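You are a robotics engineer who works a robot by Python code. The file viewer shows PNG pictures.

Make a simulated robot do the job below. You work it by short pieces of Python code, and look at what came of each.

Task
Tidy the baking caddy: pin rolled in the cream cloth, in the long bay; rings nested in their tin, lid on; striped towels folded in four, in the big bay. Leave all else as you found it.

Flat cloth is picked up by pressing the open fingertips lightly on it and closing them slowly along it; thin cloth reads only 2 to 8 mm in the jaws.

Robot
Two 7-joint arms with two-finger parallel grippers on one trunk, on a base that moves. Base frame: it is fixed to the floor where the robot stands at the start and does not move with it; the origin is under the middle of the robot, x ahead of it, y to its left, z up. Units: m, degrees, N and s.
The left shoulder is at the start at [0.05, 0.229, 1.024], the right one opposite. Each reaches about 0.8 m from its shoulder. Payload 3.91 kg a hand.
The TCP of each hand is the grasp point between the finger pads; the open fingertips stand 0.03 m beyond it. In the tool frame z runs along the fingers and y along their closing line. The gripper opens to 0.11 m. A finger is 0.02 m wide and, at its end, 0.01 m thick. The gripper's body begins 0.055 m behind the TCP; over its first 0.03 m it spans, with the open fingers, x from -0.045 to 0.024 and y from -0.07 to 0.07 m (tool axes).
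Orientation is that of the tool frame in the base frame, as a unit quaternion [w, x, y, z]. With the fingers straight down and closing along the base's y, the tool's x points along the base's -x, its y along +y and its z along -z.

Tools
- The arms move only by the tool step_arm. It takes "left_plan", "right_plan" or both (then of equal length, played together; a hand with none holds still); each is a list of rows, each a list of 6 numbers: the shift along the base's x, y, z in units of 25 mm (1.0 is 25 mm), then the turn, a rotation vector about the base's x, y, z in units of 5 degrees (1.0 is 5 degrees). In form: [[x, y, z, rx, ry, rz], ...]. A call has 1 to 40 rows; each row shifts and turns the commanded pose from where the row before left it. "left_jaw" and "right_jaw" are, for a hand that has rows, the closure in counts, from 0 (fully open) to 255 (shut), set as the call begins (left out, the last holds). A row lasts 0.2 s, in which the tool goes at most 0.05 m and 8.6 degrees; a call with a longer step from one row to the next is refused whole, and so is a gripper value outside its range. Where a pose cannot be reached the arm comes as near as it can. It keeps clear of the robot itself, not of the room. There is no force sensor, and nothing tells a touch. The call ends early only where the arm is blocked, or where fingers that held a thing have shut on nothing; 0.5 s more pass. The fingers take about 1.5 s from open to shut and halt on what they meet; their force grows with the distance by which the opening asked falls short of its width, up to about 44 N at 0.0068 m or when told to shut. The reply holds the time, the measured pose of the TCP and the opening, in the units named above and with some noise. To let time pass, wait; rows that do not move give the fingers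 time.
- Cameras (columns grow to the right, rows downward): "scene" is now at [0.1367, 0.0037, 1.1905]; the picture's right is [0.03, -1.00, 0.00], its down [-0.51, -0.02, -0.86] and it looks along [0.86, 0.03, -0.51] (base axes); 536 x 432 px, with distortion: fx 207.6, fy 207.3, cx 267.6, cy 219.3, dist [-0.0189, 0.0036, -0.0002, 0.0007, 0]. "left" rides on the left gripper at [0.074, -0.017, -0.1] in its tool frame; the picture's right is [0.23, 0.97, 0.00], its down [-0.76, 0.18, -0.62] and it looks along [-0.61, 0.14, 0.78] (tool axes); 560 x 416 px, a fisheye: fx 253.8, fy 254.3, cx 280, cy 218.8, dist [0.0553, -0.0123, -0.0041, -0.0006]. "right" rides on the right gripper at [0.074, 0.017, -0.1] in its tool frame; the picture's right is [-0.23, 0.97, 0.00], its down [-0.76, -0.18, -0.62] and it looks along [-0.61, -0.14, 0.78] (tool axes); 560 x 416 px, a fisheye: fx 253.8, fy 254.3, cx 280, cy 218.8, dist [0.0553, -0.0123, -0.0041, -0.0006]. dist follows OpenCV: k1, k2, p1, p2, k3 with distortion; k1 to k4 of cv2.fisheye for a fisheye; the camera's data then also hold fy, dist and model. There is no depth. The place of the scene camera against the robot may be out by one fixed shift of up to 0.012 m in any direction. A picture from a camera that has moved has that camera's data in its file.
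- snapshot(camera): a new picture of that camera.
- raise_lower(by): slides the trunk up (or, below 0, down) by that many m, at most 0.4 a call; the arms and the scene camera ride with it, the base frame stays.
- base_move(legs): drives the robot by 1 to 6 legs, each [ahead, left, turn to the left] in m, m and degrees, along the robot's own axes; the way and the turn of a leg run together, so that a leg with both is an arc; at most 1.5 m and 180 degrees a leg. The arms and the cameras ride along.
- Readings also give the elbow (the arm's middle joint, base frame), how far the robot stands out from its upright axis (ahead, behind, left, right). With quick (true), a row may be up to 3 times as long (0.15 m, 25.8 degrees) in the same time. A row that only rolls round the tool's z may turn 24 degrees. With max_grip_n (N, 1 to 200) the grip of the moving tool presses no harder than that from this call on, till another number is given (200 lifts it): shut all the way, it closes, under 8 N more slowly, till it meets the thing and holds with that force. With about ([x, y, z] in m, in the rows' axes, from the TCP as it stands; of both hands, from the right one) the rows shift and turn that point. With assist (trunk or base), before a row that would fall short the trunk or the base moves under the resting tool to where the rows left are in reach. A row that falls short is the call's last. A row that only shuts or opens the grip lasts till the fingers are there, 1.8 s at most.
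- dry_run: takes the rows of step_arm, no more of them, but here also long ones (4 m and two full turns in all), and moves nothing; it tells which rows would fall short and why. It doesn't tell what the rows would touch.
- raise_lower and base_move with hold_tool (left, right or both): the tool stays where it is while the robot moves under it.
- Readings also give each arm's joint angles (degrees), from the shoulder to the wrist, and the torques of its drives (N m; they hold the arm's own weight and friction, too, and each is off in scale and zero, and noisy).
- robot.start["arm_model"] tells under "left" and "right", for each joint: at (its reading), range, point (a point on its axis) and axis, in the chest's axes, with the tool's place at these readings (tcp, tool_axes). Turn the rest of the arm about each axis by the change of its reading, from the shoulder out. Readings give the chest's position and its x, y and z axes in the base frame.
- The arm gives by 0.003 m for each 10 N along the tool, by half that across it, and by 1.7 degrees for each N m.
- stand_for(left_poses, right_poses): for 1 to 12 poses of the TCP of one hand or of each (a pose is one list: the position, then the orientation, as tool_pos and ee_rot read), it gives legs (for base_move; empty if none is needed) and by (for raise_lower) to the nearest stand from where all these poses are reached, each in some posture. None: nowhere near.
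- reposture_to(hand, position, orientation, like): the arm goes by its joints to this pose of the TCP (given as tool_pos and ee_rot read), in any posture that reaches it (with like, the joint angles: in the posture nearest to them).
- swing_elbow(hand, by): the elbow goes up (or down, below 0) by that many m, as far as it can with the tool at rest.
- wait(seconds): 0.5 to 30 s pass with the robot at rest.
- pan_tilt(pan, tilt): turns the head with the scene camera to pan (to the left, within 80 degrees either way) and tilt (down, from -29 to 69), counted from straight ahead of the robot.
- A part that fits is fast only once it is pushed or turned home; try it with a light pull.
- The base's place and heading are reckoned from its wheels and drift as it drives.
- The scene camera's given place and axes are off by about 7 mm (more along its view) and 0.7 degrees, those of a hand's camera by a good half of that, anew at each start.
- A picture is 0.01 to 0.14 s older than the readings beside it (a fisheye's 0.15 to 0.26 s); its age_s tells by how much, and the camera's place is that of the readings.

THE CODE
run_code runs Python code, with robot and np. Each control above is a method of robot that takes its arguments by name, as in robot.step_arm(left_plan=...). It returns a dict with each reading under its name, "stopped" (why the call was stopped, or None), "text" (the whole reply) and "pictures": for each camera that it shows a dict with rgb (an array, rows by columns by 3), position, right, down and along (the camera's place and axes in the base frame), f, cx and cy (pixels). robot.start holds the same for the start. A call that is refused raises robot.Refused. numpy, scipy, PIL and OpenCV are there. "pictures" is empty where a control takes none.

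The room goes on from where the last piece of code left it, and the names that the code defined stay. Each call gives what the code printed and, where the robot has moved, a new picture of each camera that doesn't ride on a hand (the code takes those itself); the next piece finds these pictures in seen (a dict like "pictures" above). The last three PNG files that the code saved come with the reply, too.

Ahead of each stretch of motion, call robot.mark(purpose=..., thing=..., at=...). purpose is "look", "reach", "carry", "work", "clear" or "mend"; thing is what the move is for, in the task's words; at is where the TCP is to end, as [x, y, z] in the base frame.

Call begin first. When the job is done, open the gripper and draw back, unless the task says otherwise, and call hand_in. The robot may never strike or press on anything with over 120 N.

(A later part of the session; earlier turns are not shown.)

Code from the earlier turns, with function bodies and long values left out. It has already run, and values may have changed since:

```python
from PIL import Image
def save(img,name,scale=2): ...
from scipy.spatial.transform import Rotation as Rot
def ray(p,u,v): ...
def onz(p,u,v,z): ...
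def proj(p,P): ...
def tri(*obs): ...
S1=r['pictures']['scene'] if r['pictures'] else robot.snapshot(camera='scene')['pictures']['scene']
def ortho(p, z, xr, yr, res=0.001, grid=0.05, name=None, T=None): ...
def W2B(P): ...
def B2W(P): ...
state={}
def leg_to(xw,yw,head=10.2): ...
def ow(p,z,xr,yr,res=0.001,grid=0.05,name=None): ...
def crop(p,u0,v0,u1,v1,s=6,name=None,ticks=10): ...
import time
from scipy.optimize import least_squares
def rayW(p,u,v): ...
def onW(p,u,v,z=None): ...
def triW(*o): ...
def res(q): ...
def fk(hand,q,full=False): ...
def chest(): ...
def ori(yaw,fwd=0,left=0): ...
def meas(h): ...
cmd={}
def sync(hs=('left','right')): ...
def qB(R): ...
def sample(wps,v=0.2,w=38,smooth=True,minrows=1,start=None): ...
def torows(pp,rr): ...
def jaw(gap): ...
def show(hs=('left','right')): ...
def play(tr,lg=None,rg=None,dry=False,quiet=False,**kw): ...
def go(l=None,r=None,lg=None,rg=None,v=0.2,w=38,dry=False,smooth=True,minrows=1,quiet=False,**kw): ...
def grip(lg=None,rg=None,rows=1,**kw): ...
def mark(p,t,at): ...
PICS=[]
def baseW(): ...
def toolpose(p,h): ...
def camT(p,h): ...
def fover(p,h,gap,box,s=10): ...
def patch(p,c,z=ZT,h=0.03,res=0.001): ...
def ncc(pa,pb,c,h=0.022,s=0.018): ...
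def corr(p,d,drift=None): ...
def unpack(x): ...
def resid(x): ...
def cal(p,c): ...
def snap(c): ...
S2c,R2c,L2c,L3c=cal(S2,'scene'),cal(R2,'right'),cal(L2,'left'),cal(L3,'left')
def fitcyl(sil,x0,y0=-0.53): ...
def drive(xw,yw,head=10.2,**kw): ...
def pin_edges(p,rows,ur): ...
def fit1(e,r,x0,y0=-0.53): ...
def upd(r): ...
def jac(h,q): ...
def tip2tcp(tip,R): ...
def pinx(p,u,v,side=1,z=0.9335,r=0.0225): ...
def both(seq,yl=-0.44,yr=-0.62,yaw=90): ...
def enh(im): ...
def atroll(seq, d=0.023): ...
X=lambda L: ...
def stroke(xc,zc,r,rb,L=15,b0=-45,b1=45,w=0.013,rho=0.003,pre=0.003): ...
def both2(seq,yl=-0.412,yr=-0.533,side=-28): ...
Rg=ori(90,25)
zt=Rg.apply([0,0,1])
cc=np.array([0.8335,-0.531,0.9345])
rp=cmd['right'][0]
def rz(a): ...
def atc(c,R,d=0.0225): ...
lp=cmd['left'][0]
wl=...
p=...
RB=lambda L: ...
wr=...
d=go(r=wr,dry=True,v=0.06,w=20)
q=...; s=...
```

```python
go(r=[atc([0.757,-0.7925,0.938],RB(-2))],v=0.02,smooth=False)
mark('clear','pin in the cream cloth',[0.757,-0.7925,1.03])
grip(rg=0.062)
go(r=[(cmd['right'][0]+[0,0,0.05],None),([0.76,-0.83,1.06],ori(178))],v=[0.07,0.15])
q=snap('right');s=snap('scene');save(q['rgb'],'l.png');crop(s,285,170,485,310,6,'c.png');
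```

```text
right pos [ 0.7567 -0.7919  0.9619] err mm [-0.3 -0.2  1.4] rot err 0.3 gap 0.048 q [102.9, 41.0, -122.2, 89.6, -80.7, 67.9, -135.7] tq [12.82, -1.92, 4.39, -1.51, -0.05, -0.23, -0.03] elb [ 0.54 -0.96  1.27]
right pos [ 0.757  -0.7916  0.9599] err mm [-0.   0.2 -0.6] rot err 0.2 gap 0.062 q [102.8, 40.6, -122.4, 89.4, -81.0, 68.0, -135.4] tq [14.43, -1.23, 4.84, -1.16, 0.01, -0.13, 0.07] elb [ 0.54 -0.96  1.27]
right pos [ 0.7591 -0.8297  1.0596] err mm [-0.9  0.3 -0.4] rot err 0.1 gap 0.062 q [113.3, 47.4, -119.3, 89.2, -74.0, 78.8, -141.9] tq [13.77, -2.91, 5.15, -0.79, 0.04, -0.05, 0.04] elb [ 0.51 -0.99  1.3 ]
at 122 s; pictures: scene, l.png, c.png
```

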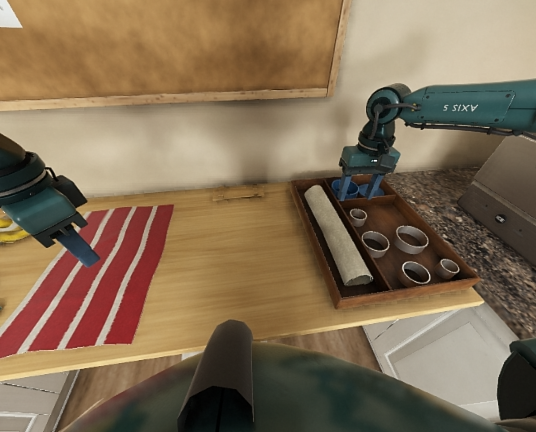

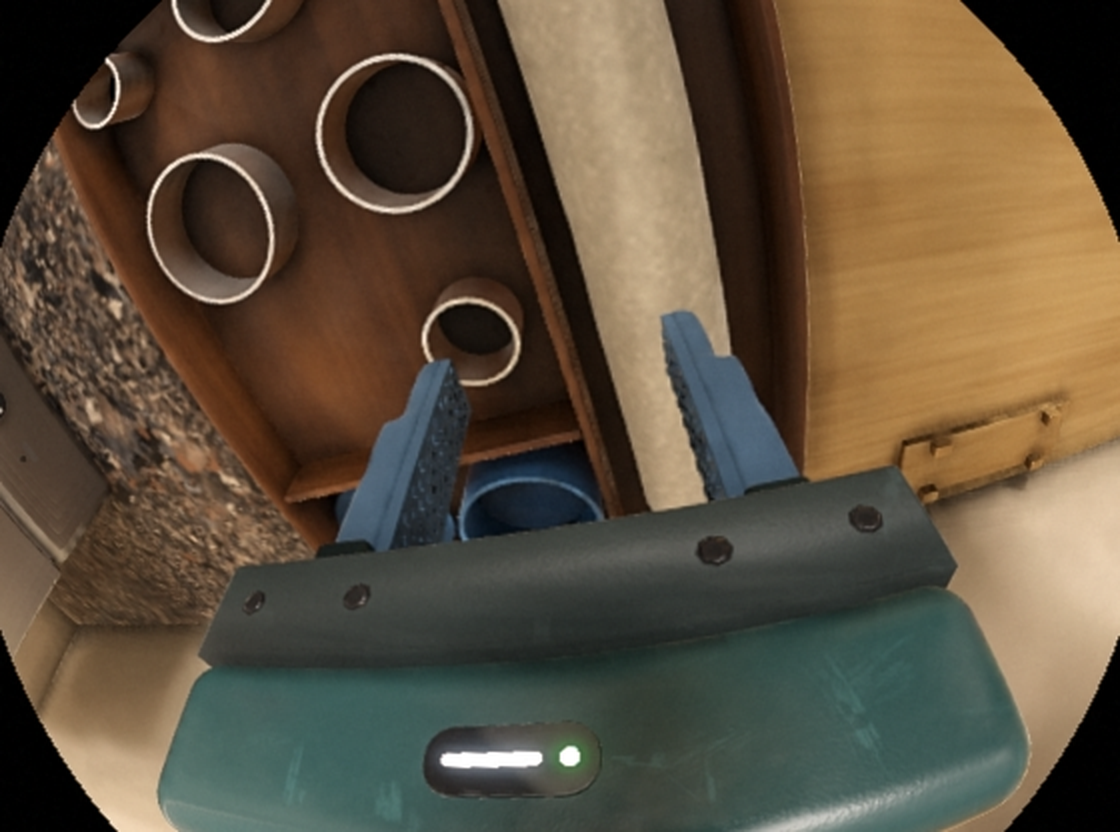

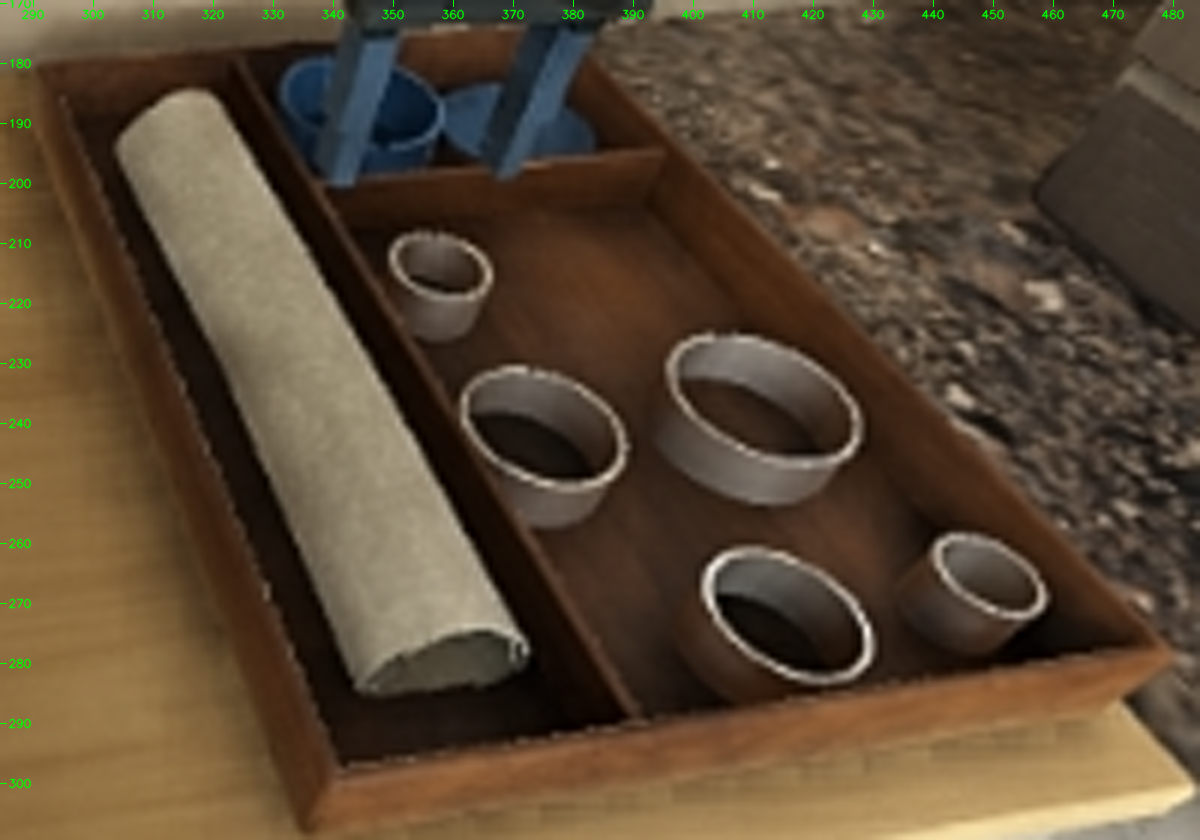

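```python
from scipy.ndimage import map_coordinates
from scipy.optimize import minimize
def rimpts(p,c,r,z,span=0.004,n=72,chan=None,thr=25):
    g=p['rgb'].astype(float); g=g[...,2] if chan is None else chan(g)
    out=[]
    for a in np.linspace(0,2*np.pi,n,endpoint=False):
        rs=np.linspace(r-span,r+span,41);P=np.stack([c[0]+rs*np.cos(a),c[1]+rs*np.sin(a),np.full_like(rs,z)],1)
        uv=proj(p,W2B(P))
        if uv.min()<2 or uv[:,0].max()>g.shape[1]-3 or uv[:,1].max()>g.shape[0]-3: continue
        v=map_coordinates(g,[uv[:,1],uv[:,0]],order=3,prefilter=False);i=v.argmax()
        if i<4 or i>36: continue
        base=max(v[:i].min(),v[i:].min())
        if v[i]-base<thr: continue
        w=np.clip(v-(base+0.5*(v[i]-base)),0,None);w[np.abs(np.arange(41)-i)>10]=0
        out.append((uv*w[:,None]).sum(0)/w.sum())
    return np.array(out)
def fitcirc(ps,c,r,z,fz=False,fr=False,span=0.004,it=3,quiet=False,**kw):
    x=np.array([c[0],c[1],r,z],float)
    for k in range(it):
        RY=[]
        for p in ps:
            for u,v in rimpts(p,x[:2],x[2],x[3],span=span if k==0 else min(span,0.003),**kw): RY.append(np.concatenate(rayW(p,u,v)))
        RY=np.array(RY)
        if len(RY)<8: print('too few'); return None
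        free=[0,1]+([] if fr else[2])+([] if fz else[3])
        def res(y):
            xx=x.copy();xx[free]=y;P=RY[:,:3]+RY[:,3:]*((xx[3]-RY[:,2])/RY[:,5])[:,None]
            return np.hypot(P[:,0]-xx[0],P[:,1]-xx[1])-xx[2]
        f=least_squares(res,x[free],loss='cauchy',f_scale=0.0004);x[free]=f.x
    if not quiet: print(x.round(4),'n',len(RY),'mad mm %.2f'%(np.median(np.abs(f.fun))*1000))
    return x
RP=[x for x in PICS if x['cam']=='right'][-3:]
rings0=[((0.683,-0.982),0.038),((0.681,-0.877),0.0325),((0.579,-0.922),0.028),((0.781,-0.877),0.0228),((0.584,-1.014),0.018)]
for c,r in rings0:
    print(c)
    fitcirc(RP,c,r,0.947,span=0.006)
    fitcirc(RP[-1:],c,r,0.946,fz=True,span=0.006)
ow(RP[-1],0.946,(0.52,1.0),(-1.08,-0.78),0.0004,0.02,'o.png');
```

```text
(0.683, -0.982)
[ 0.6844 -0.9923  0.0389  0.9361] n 126 mad mm 0.09
[ 0.6843 -0.9843  0.0371  0.946 ] n 72 mad mm 0.04
(0.681, -0.877)
[ 0.6817 -0.8787  0.0326  0.9407] n 200 mad mm 0.26
[ 0.6816 -0.8794  0.0323  0.946 ] n 72 mad mm 0.04
(0.579, -0.922)
too few
[ 0.5828 -0.9251  0.0274  0.946 ] n 25 mad mm 0.03
(0.781, -0.877)
[ 0.7847 -0.8796  0.023   0.9408] n 160 mad mm 0.16
[ 0.783  -0.8806  0.0225  0.946 ] n 64 mad mm 0.06
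(0.584, -1.014)
too few
[ 0.5875 -1.0146  0.0175  0.946 ] n 48 mad mm 0.04
at 122 s; pictures: o.png
```

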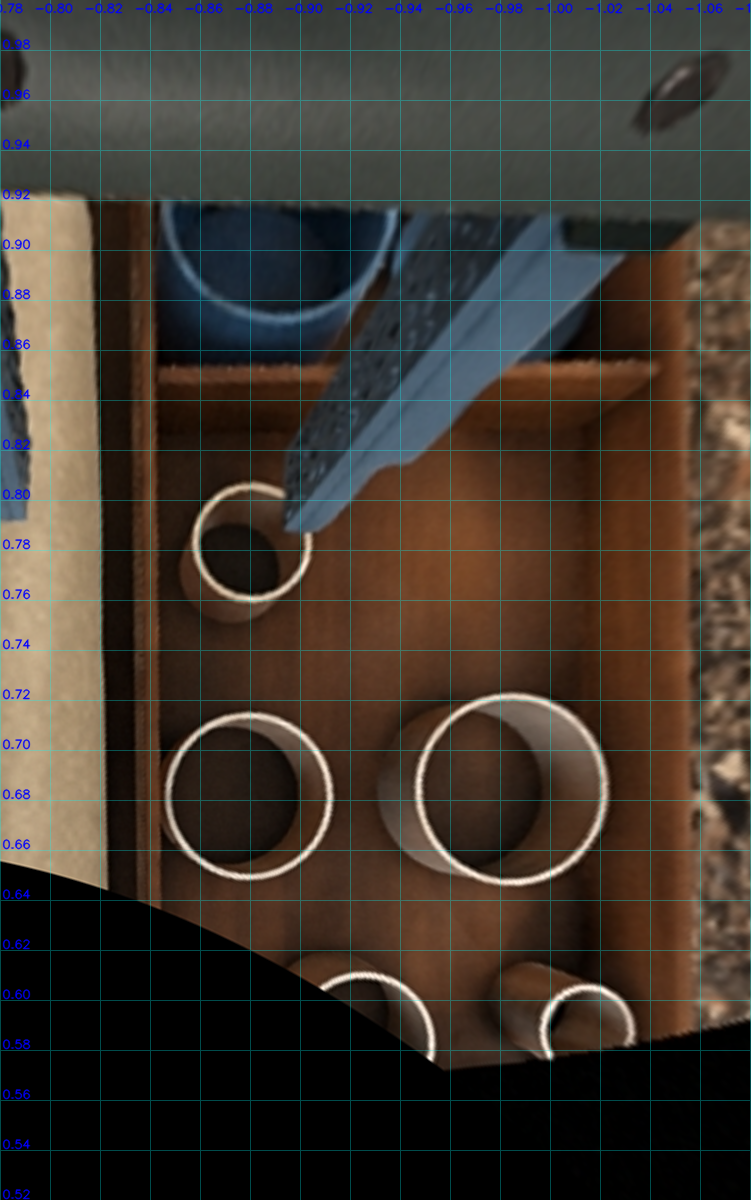

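```python
print('machine',triW((S2c,1435/3,353/3),(cal(S1,'scene'),878/3,297/3)),triW((S2c,1505/3,725/3),(cal(S1,'scene'),990/3,447/3)))
mark('reach','largest ring',[0.684,-0.987,0.953])
drive(0.31,-0.60,10.2)
q=snap('right');s=snap('scene');save(q['rgb'],'l.png')
ow(q,0.946,(0.55,1.02),(-1.08,-0.78),0.0004,0.02,'o.png');show(['right'])
```

```text
machine (array([ 0.8399, -1.2798,  1.1519]), [0.0007, 0.0007]) (array([ 0.5681, -1.2863,  0.9041]), [0.0032, 0.0032])
base (array([ 0.2774, -0.5694]), 10.2) stopped in leg 1: the robot was blocked (the scanner: something stands in the base's way); the commanded pose is now the measured one [0.3721, -0.5115, 1.2231]
right pos [ 0.7849 -0.8542  1.0595] err mm [0. 0. 0.] rot err 0.0 gap 0.062 q [113.2, 47.3, -119.3, 89.2, -74.0, 78.8, -141.9] tq [13.34, -3.17, 5.27, -1.68, 0.08, -0.09, 0.03] elb [ 0.54 -1.01  1.3 ]
at 125 s; pictures: scene, l.png, o.png
```

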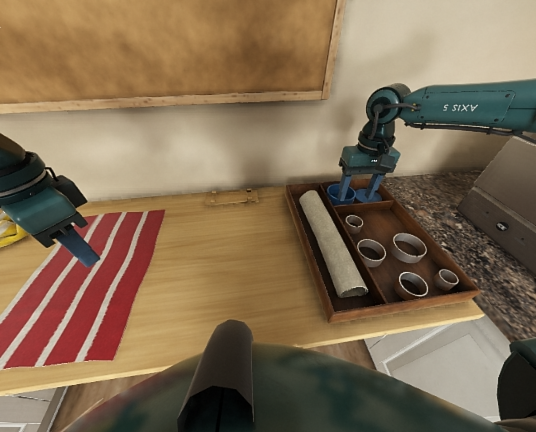

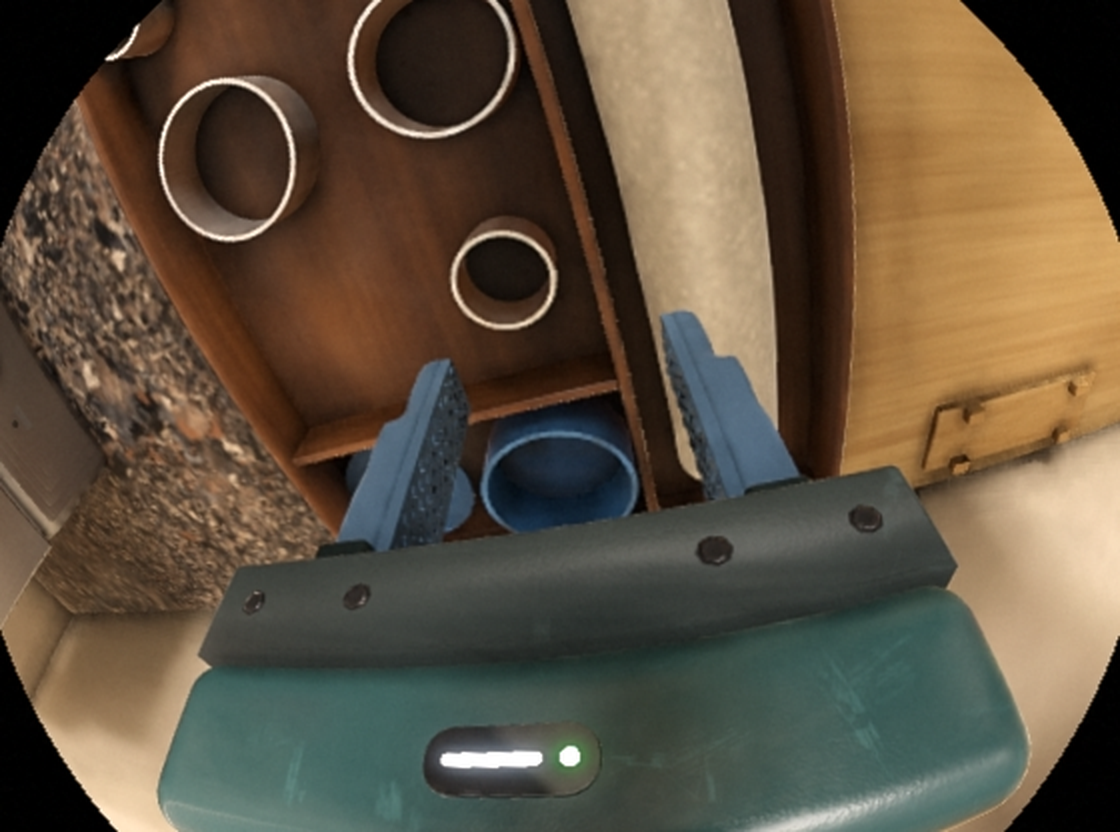

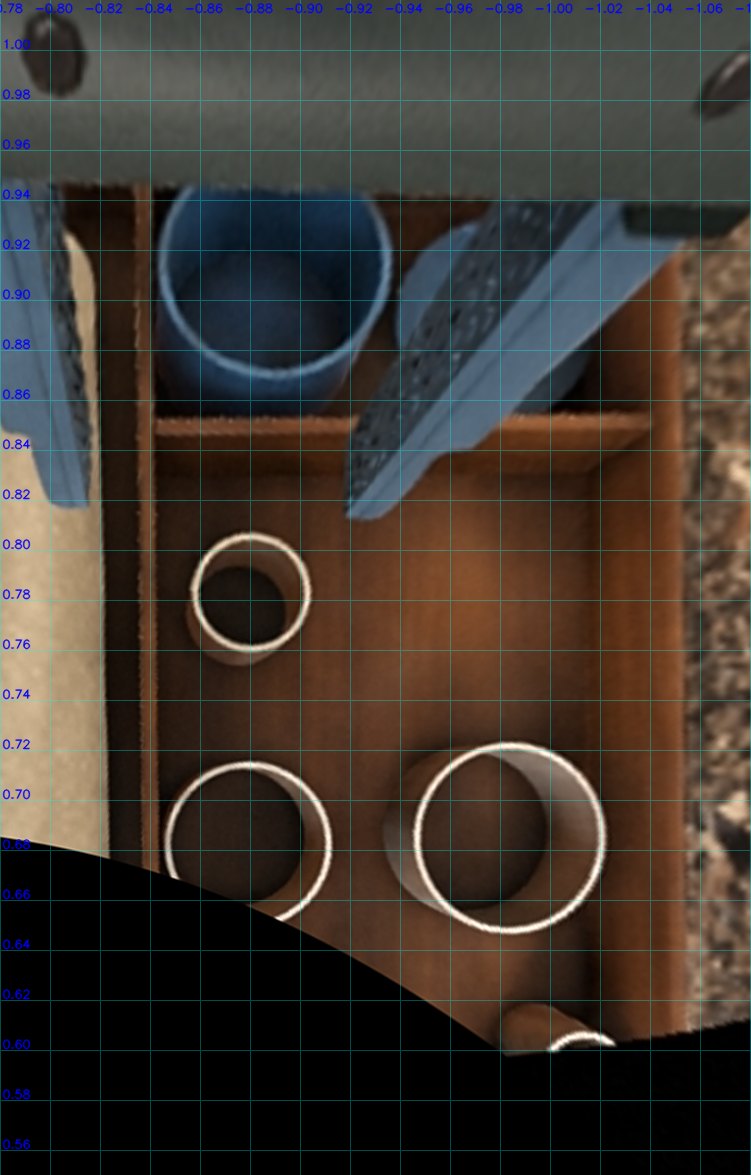

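```python
drive(0.265,-0.63,24.2);show(['right'])
q=snap('right');Q1=q
V=ori(170)
d=go(r=[([0.684,-0.987,1.0],V),([0.684,-0.987,0.953],V),([0.684,-0.987,1.01],V),([0.911,-0.889,1.01],V),([0.911,-0.889,0.953],V),([0.911,-0.889,1.01],V),([0.585,-1.018,1.01],V),([0.585,-1.018,0.953],V),([0.915,-0.995,0.96],V)],dry=True)
ow(q,0.946,(0.55,1.02),(-1.08,-0.78),0.0004,0.02,'o.png');
```

```text
base (array([ 0.2636, -0.6296]), 24.2) None [0.3726, -0.5736, 1.2233]
right pos [ 0.8268 -0.787   1.0594] err mm [0. 0. 0.] rot err 0.0 gap 0.062 q [113.2, 47.3, -119.3, 89.2, -74.0, 78.8, -141.9] tq [13.08, -2.86, 5.33, -1.33, 0.11, -0.15, 0.01] elb [ 0.62 -1.    1.3 ]
39 rows; every row is in reach
at 126 s; pictures: scene, o.png
```

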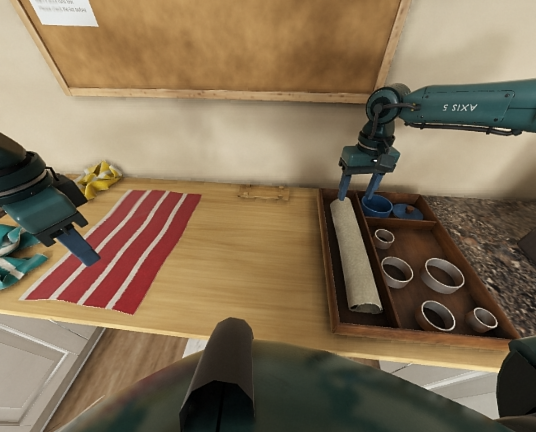

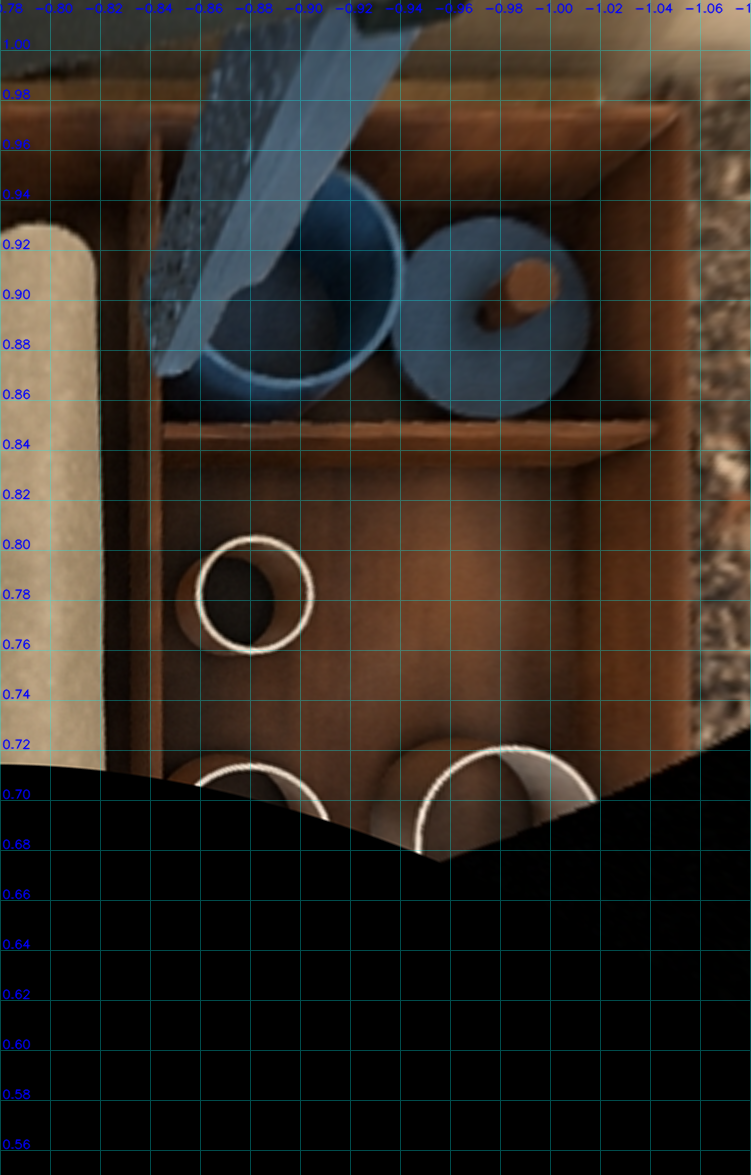

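```python
RP=[x for x in PICS if x['cam']=='right'][-3:]
tin=fitcirc(RP,(0.909,-0.89),0.044,0.951,span=0.006,thr=15)
r4=fitcirc(RP,(0.783,-0.881),0.023,0.942)
ZR=0.9415
r1=fitcirc(RP[-2:],(0.684,-0.987),0.038,ZR,fz=True)
mark('reach','largest ring',[r1[0],r1[1],0.953])
go(r=[([0.72,-0.95,1.03],ori(175)),([r1[0],r1[1],0.995],V)],rg=0.036,v=0.2)
q=snap('right');save(q['rgb'],'l.png')
r1=fitcirc([q],r1[:2],0.038,ZR,fz=True);fitcirc([q],r1[:2],0.038,ZR,fr=True)
```

```text
[ 0.897  -0.885   0.0409  0.9648] n 125 mad mm 0.20
[ 0.7816 -0.8796  0.022   0.95  ] n 208 mad mm 0.16
[ 0.6843 -0.9867  0.0377  0.9415] n 95 mad mm 0.07
right pos [ 0.6846 -0.9869  0.9955] err mm [ 0.4 -0.3  0.5] rot err 0.3 gap 0.036 q [117.6, 96.9, -122.8, 117.5, -95.1, 86.7, -134.6] tq [4.72, -5.79, 4.91, 0.05, 0.03, -0.03, -0.03] elb [ 0.43 -1.15  1.2 ]
[ 0.6829 -0.9903  0.0379  0.9415] n 57 mad mm 0.05
[ 0.6832 -0.9905  0.038   0.9409] n 57 mad mm 0.05
at 129 s; pictures: scene, l.png
```

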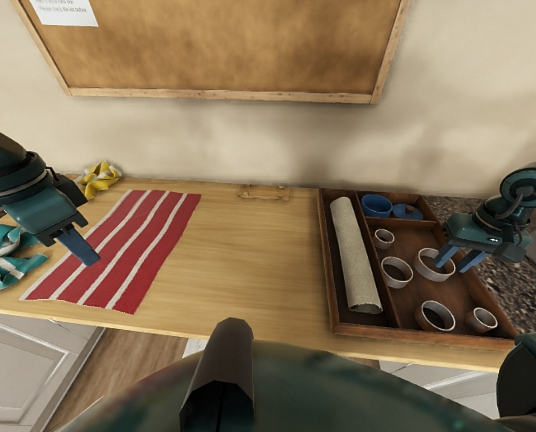

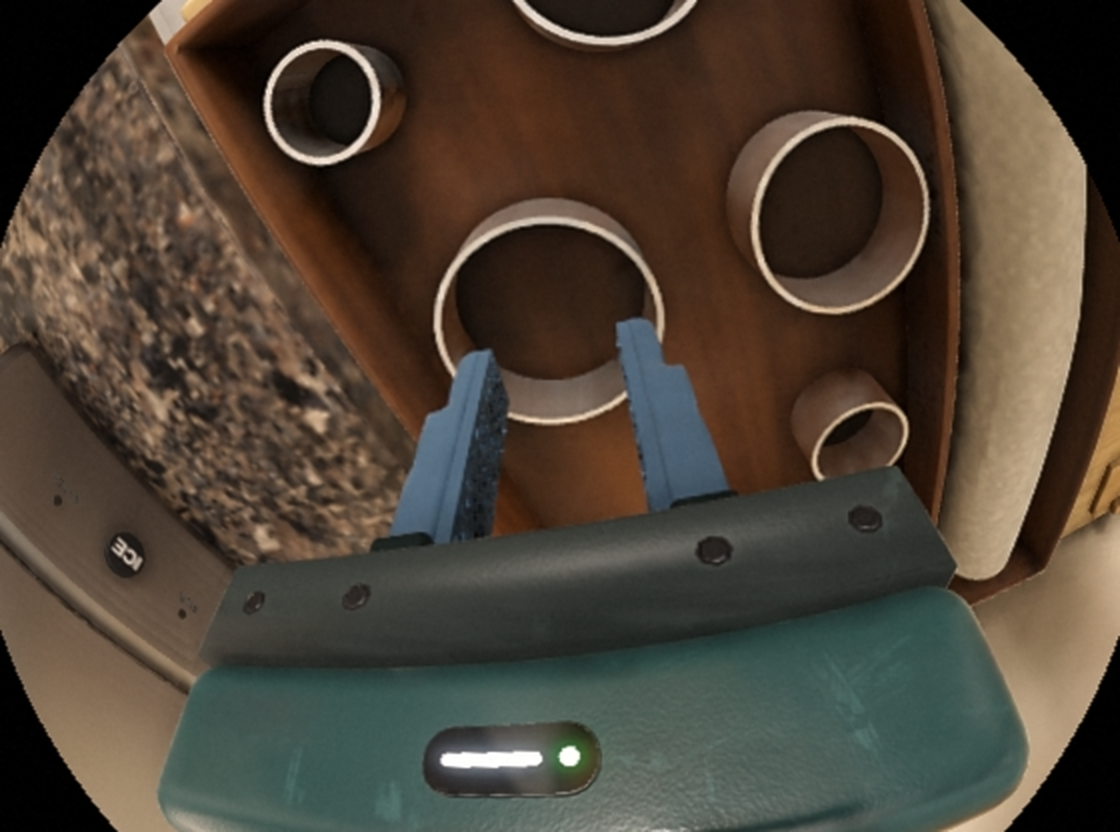

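```python
go(r=[([r1[0],r1[1],0.975],V),([r1[0],r1[1],0.952],V)],v=0.1,quiet=True)
grip(rg=0.061,max_grip_n=20)
q=snap('right');a=q
h=fitcirc([q],r1[:2],0.038,ZR,fr=True)
```

```text
right pos [ 0.6837 -0.9909  0.9522] err mm [ 0.8 -0.6  0.2] rot err 0.2 gap 0.061 q [112.4, 95.7, -126.6, 115.7, -98.2, 78.3, -134.7] tq [5.02, -4.29, 4.91, 0.52, 0.09, -0.02, 0.0] elb [ 0.43 -1.14  1.21]
too few
at 131 s; pictures: scene
```

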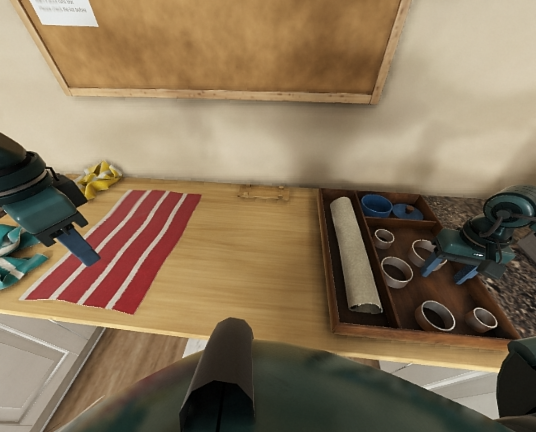

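```python
q=snap('right');save(np.vstack([a['rgb'],q['rgb']]),'l.png');s=snap('scene');crop(s,370,190,520,330,7,'c.png');
```

```text
at 131 s; pictures: l.png, c.png
```

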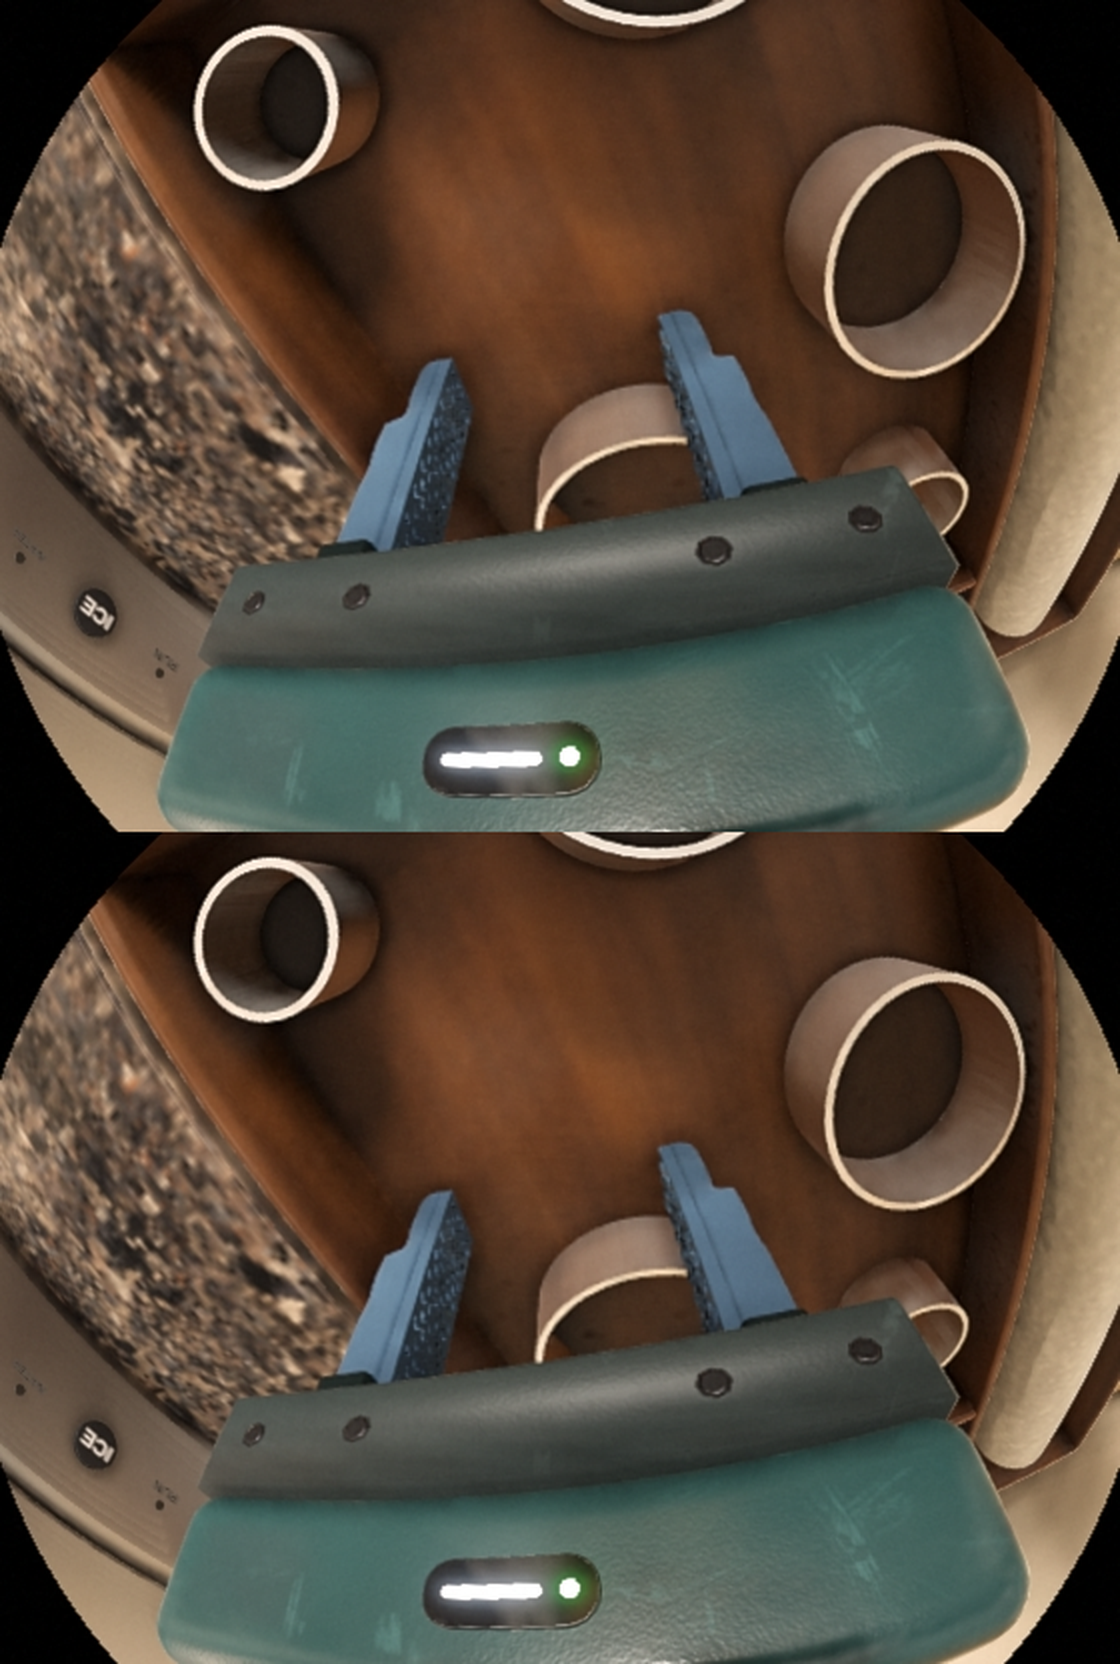

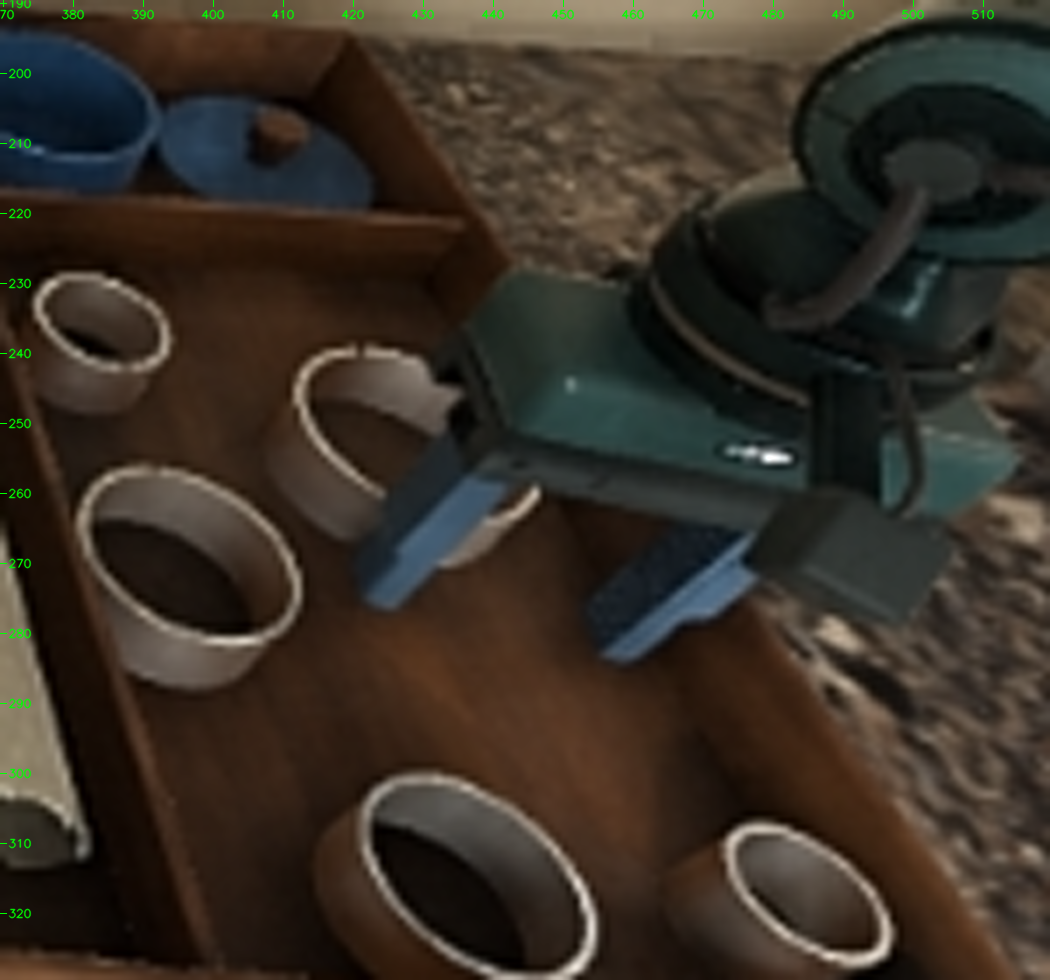

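```python
c0=onW(s,429.5,254,ZR);print(c0)
r1=fitcirc([s],c0[:2],0.038,ZR,fz=True,fr=True,span=0.008)
r1=fitcirc([q],r1[:2],0.038,ZR,fz=True,fr=True,span=0.008)
mark('mend','largest ring',[r1[0],r1[1],0.963])
go(r=[(cmd['right'][0]+[0,0.003,0.04],None)],v=0.12,smooth=False,quiet=True)
go(r=[([r1[0],r1[1],0.998],V)],rg=0.09,v=0.15)
q=snap('right');save(q['rgb'],'l.png')
r1=fitcirc([q],r1[:2],0.038,ZR,fr=True,span=0.006)
```

```text
[ 0.73002386 -0.98036493  0.9415    ]
[ 0.7392 -0.9833  0.038   0.9415] n 29 mad mm 0.23
[ 0.7423 -0.9826  0.038   0.9415] n 20 mad mm 0.03
right pos [ 0.7427 -0.9826  0.9984] err mm [0.4 0.1 0.4] rot err 0.2 gap 0.09 q [112.2, 85.2, -119.9, 105.2, -90.3, 82.2, -136.8] tq [7.27, -4.36, 5.29, 0.26, -0.03, -0.12, 0.04] elb [ 0.48 -1.13  1.23]
[ 0.745  -0.9826  0.038   0.9418] n 72 mad mm 0.04
at 133 s; pictures: scene, l.png
```

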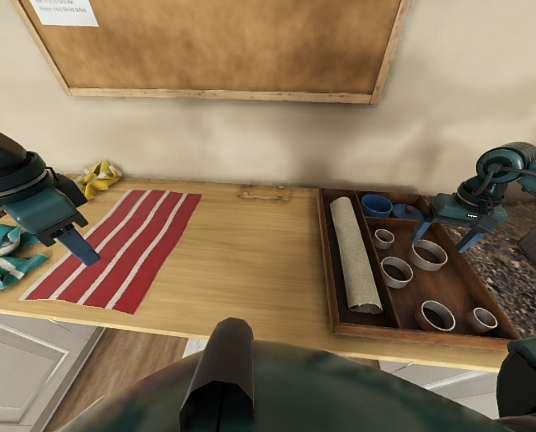

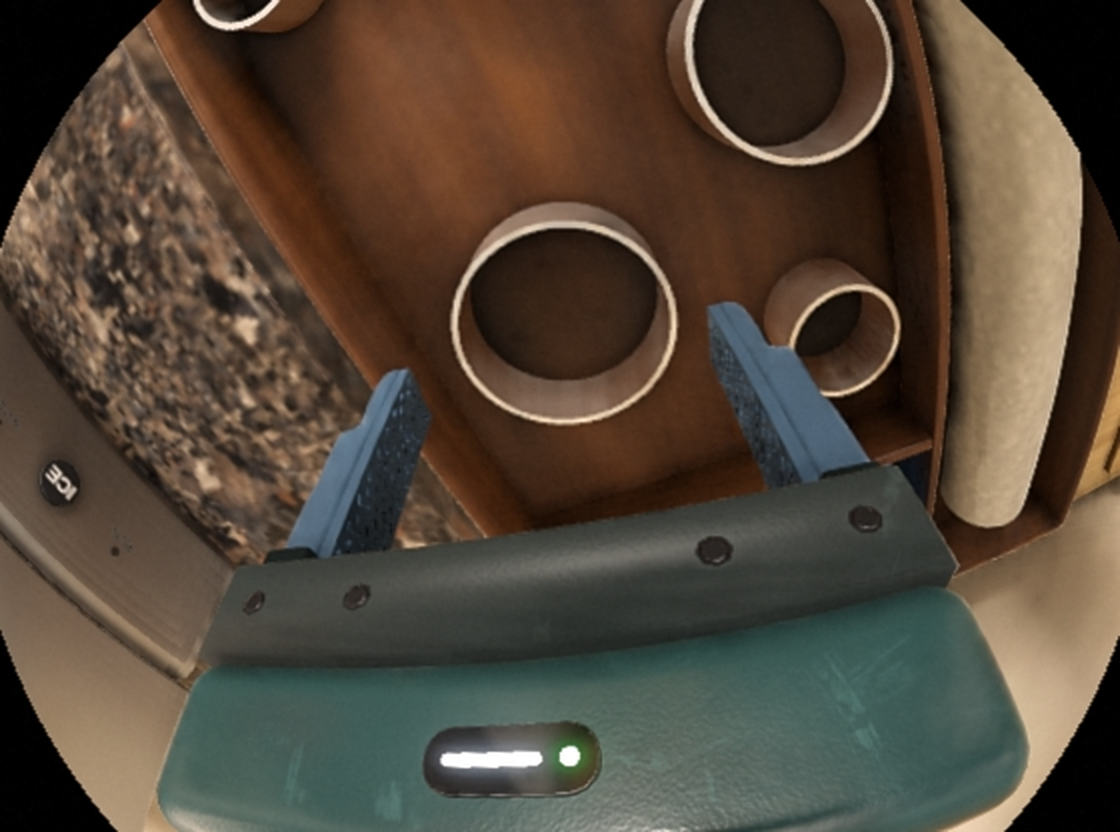

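```python
mark('reach','largest ring',[r1[0],r1[1],0.9638])
go(r=[([r1[0],r1[1],0.985],V),([r1[0],r1[1],r1[3]+0.022],V)],v=0.07,quiet=True)
grip(rg=0,max_grip_n=7)
q=snap('right');a=q
h=fitcirc([q],r1[:2],0.038,ZR,fr=True)
def held(c,z):
    tp,tR=meas('right');return tR.inv().apply(np.array([c[0],c[1],z])-tp)
print(held(h,h[3]).round(4));save(q['rgb'],'l.png')
```

```text
right pos [ 0.7448 -0.9826  0.964 ] err mm [-0.2  0.   0.2] rot err 0.2 gap 0.0774 q [107.6, 83.7, -121.8, 103.6, -91.5, 75.8, -136.7] tq [7.58, -3.57, 4.96, -0.3, 0.08, -0.04, 0.03] elb [ 0.49 -1.13  1.23]
[ 0.7421 -0.9828  0.038   0.9411] n 72 mad mm 0.05
[ 0.0025 -0.0006  0.023 ]
at 136 s; pictures: scene, l.png
```

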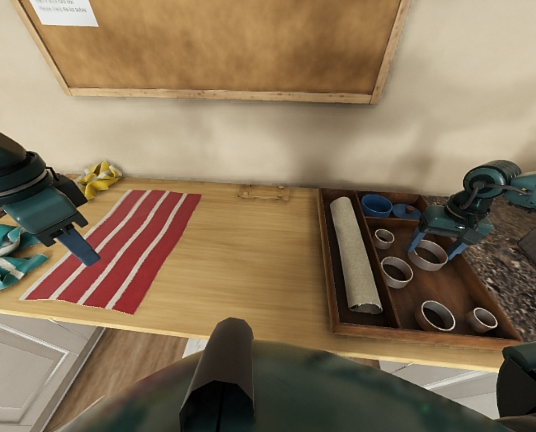

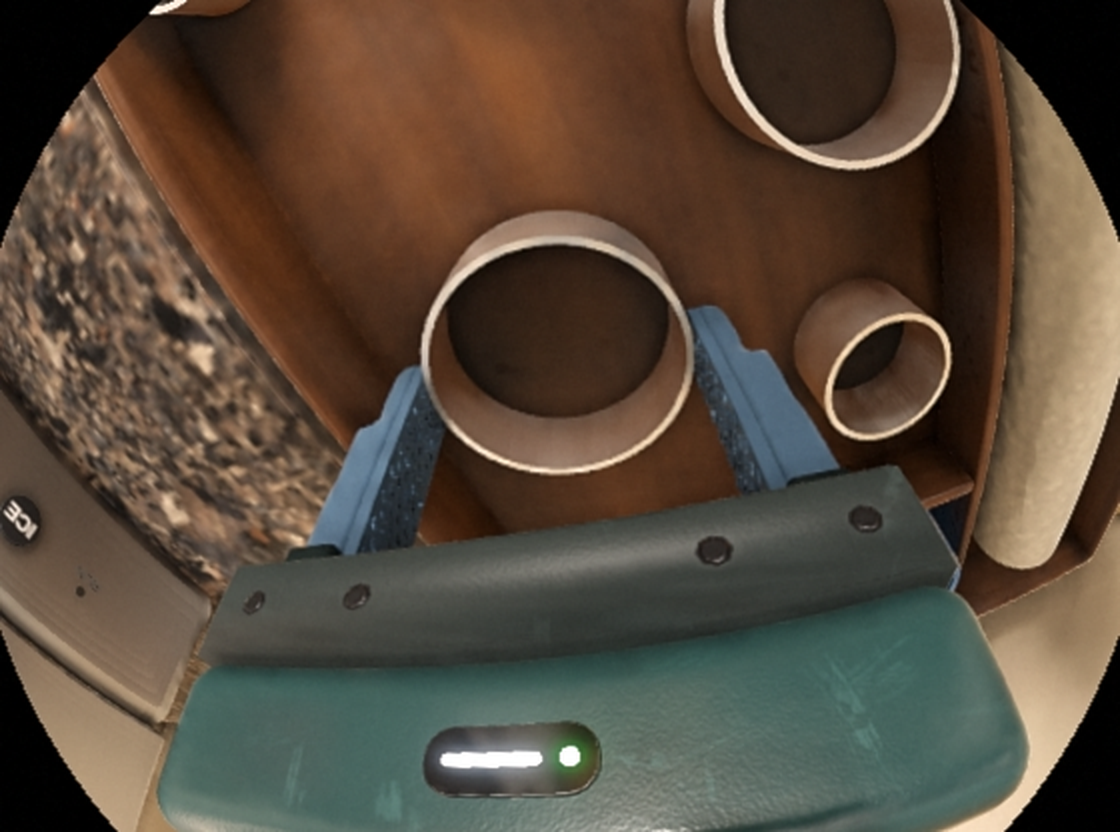

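```python
_last=[None]
def snap(c):
    if _last[0]!=state['time_s']: time.sleep(0.35); _last[0]=state['time_s']
    p=dict(robot.snapshot(camera=c)['pictures'][c]); p['cam']=c; p['state']=dict(state); p=cal(p,c); PICS.append(p); return p
mark('carry','largest ring',[0.905,-0.888,0.992])
p0=cmd['right'][0]
go(r=[(p0+[0,0,0.045],V),([0.80,-0.945,1.03],V),([0.905,-0.888,1.03],V)],v=0.17)
q=snap('right');save(q['rgb'],'l.png')
tp=meas('right')[0]
h=fitcirc([q],tp[:2]+[-0.0025,0],0.038,tp[2]-0.023,fr=True)
ow(q,0.958,(0.82,1.0),(-1.05,-0.82),0.00025,0.02,'o.png');
```

```text
right pos [ 0.9054 -0.888   1.03  ] err mm [0.4 0.  0. ] rot err 0.3 gap 0.0774 q [103.2, 48.0, -115.2, 63.5, -75.0, 80.6, -144.0] tq [13.77, -2.73, 4.53, -1.3, 0.0, -0.13, 0.01] elb [ 0.63 -1.    1.26]
[ 0.9028 -0.888   0.038   1.0072] n 62 mad mm 0.06
at 138 s; pictures: scene, l.png, o.png
```

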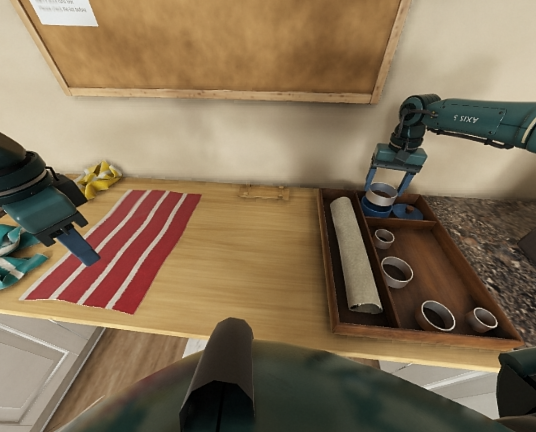

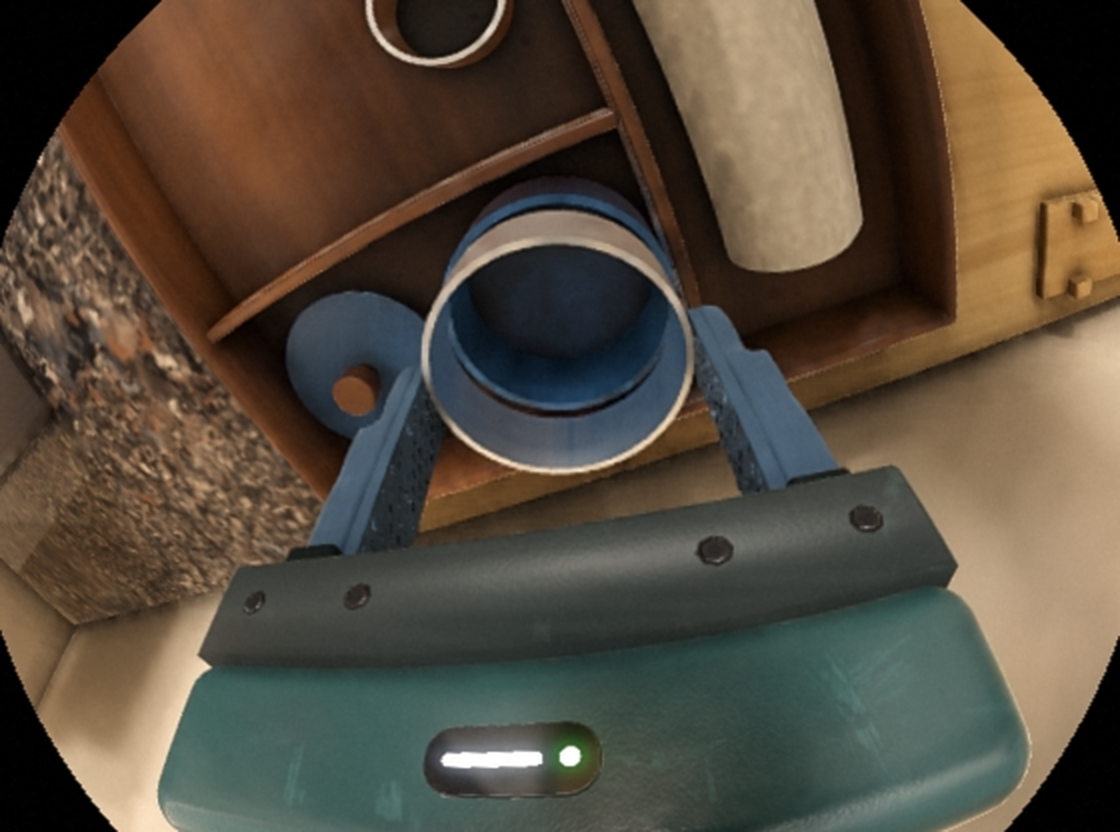

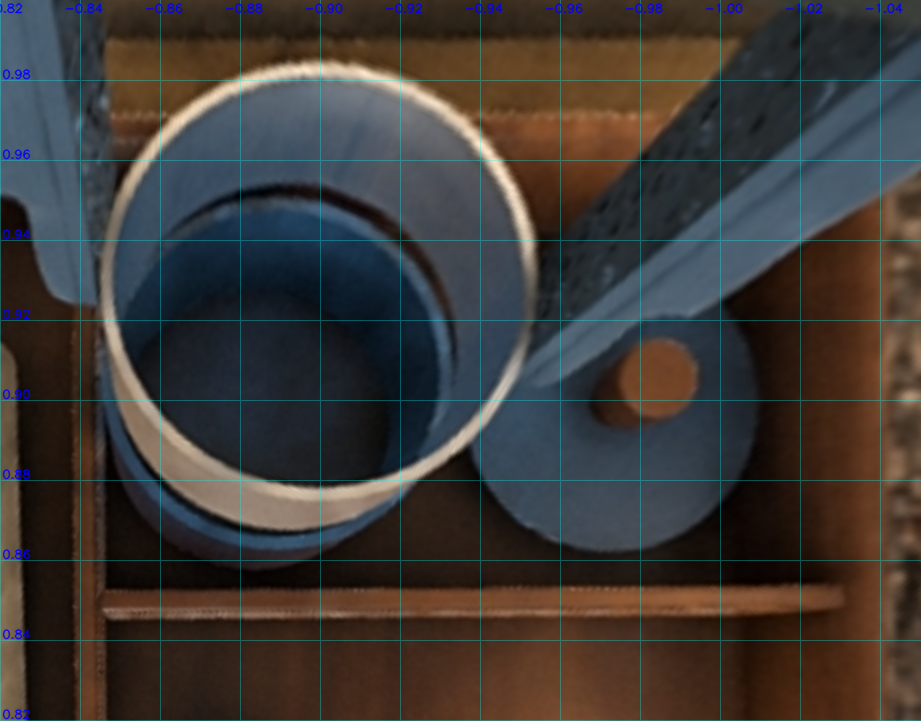

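```python
T1=q
bl=lambda g:g[...,2]-g[...,0]
t=fitcirc([T1],(0.910,-0.890),0.044,0.951,fz=True,chan=bl,thr=8,span=0.003)
t2=fitcirc([T1,Q1],(0.910,-0.890),0.044,0.951,chan=bl,thr=8,span=0.004)
off=h[:2]-meas('right')[0][:2]
go(r=[([t[0]-off[0],t[1]-off[1],1.010],V)],v=0.06)
q=snap('right');T2=q
ow(q,0.951,(0.85,0.97),(-0.95,-0.83),0.00015,0.01,'o.png');save(q['rgb'],'l.png')
t3=fitcirc([T1,T2],t[:2],0.044,0.951,chan=bl,thr=8,span=0.003)
```

```text
[ 0.9094 -0.8901  0.0439  0.951 ] n 36 mad mm 0.13
[ 0.9081 -0.8896  0.0432  0.9541] n 39 mad mm 0.12
right pos [ 0.912  -0.8899  1.0096] err mm [ 0.1  0.3 -0.4] rot err 0.3 gap 0.0774 q [100.2, 46.8, -115.0, 60.5, -74.9, 78.6, -145.7] tq [15.08, -1.93, 4.36, -1.45, -0.03, -0.12, 0.04] elb [ 0.64 -1.    1.25]
[ 0.8946 -0.8842  0.0352  0.9859] n 69 mad mm 0.27
at 139 s; pictures: scene, o.png, l.png
```

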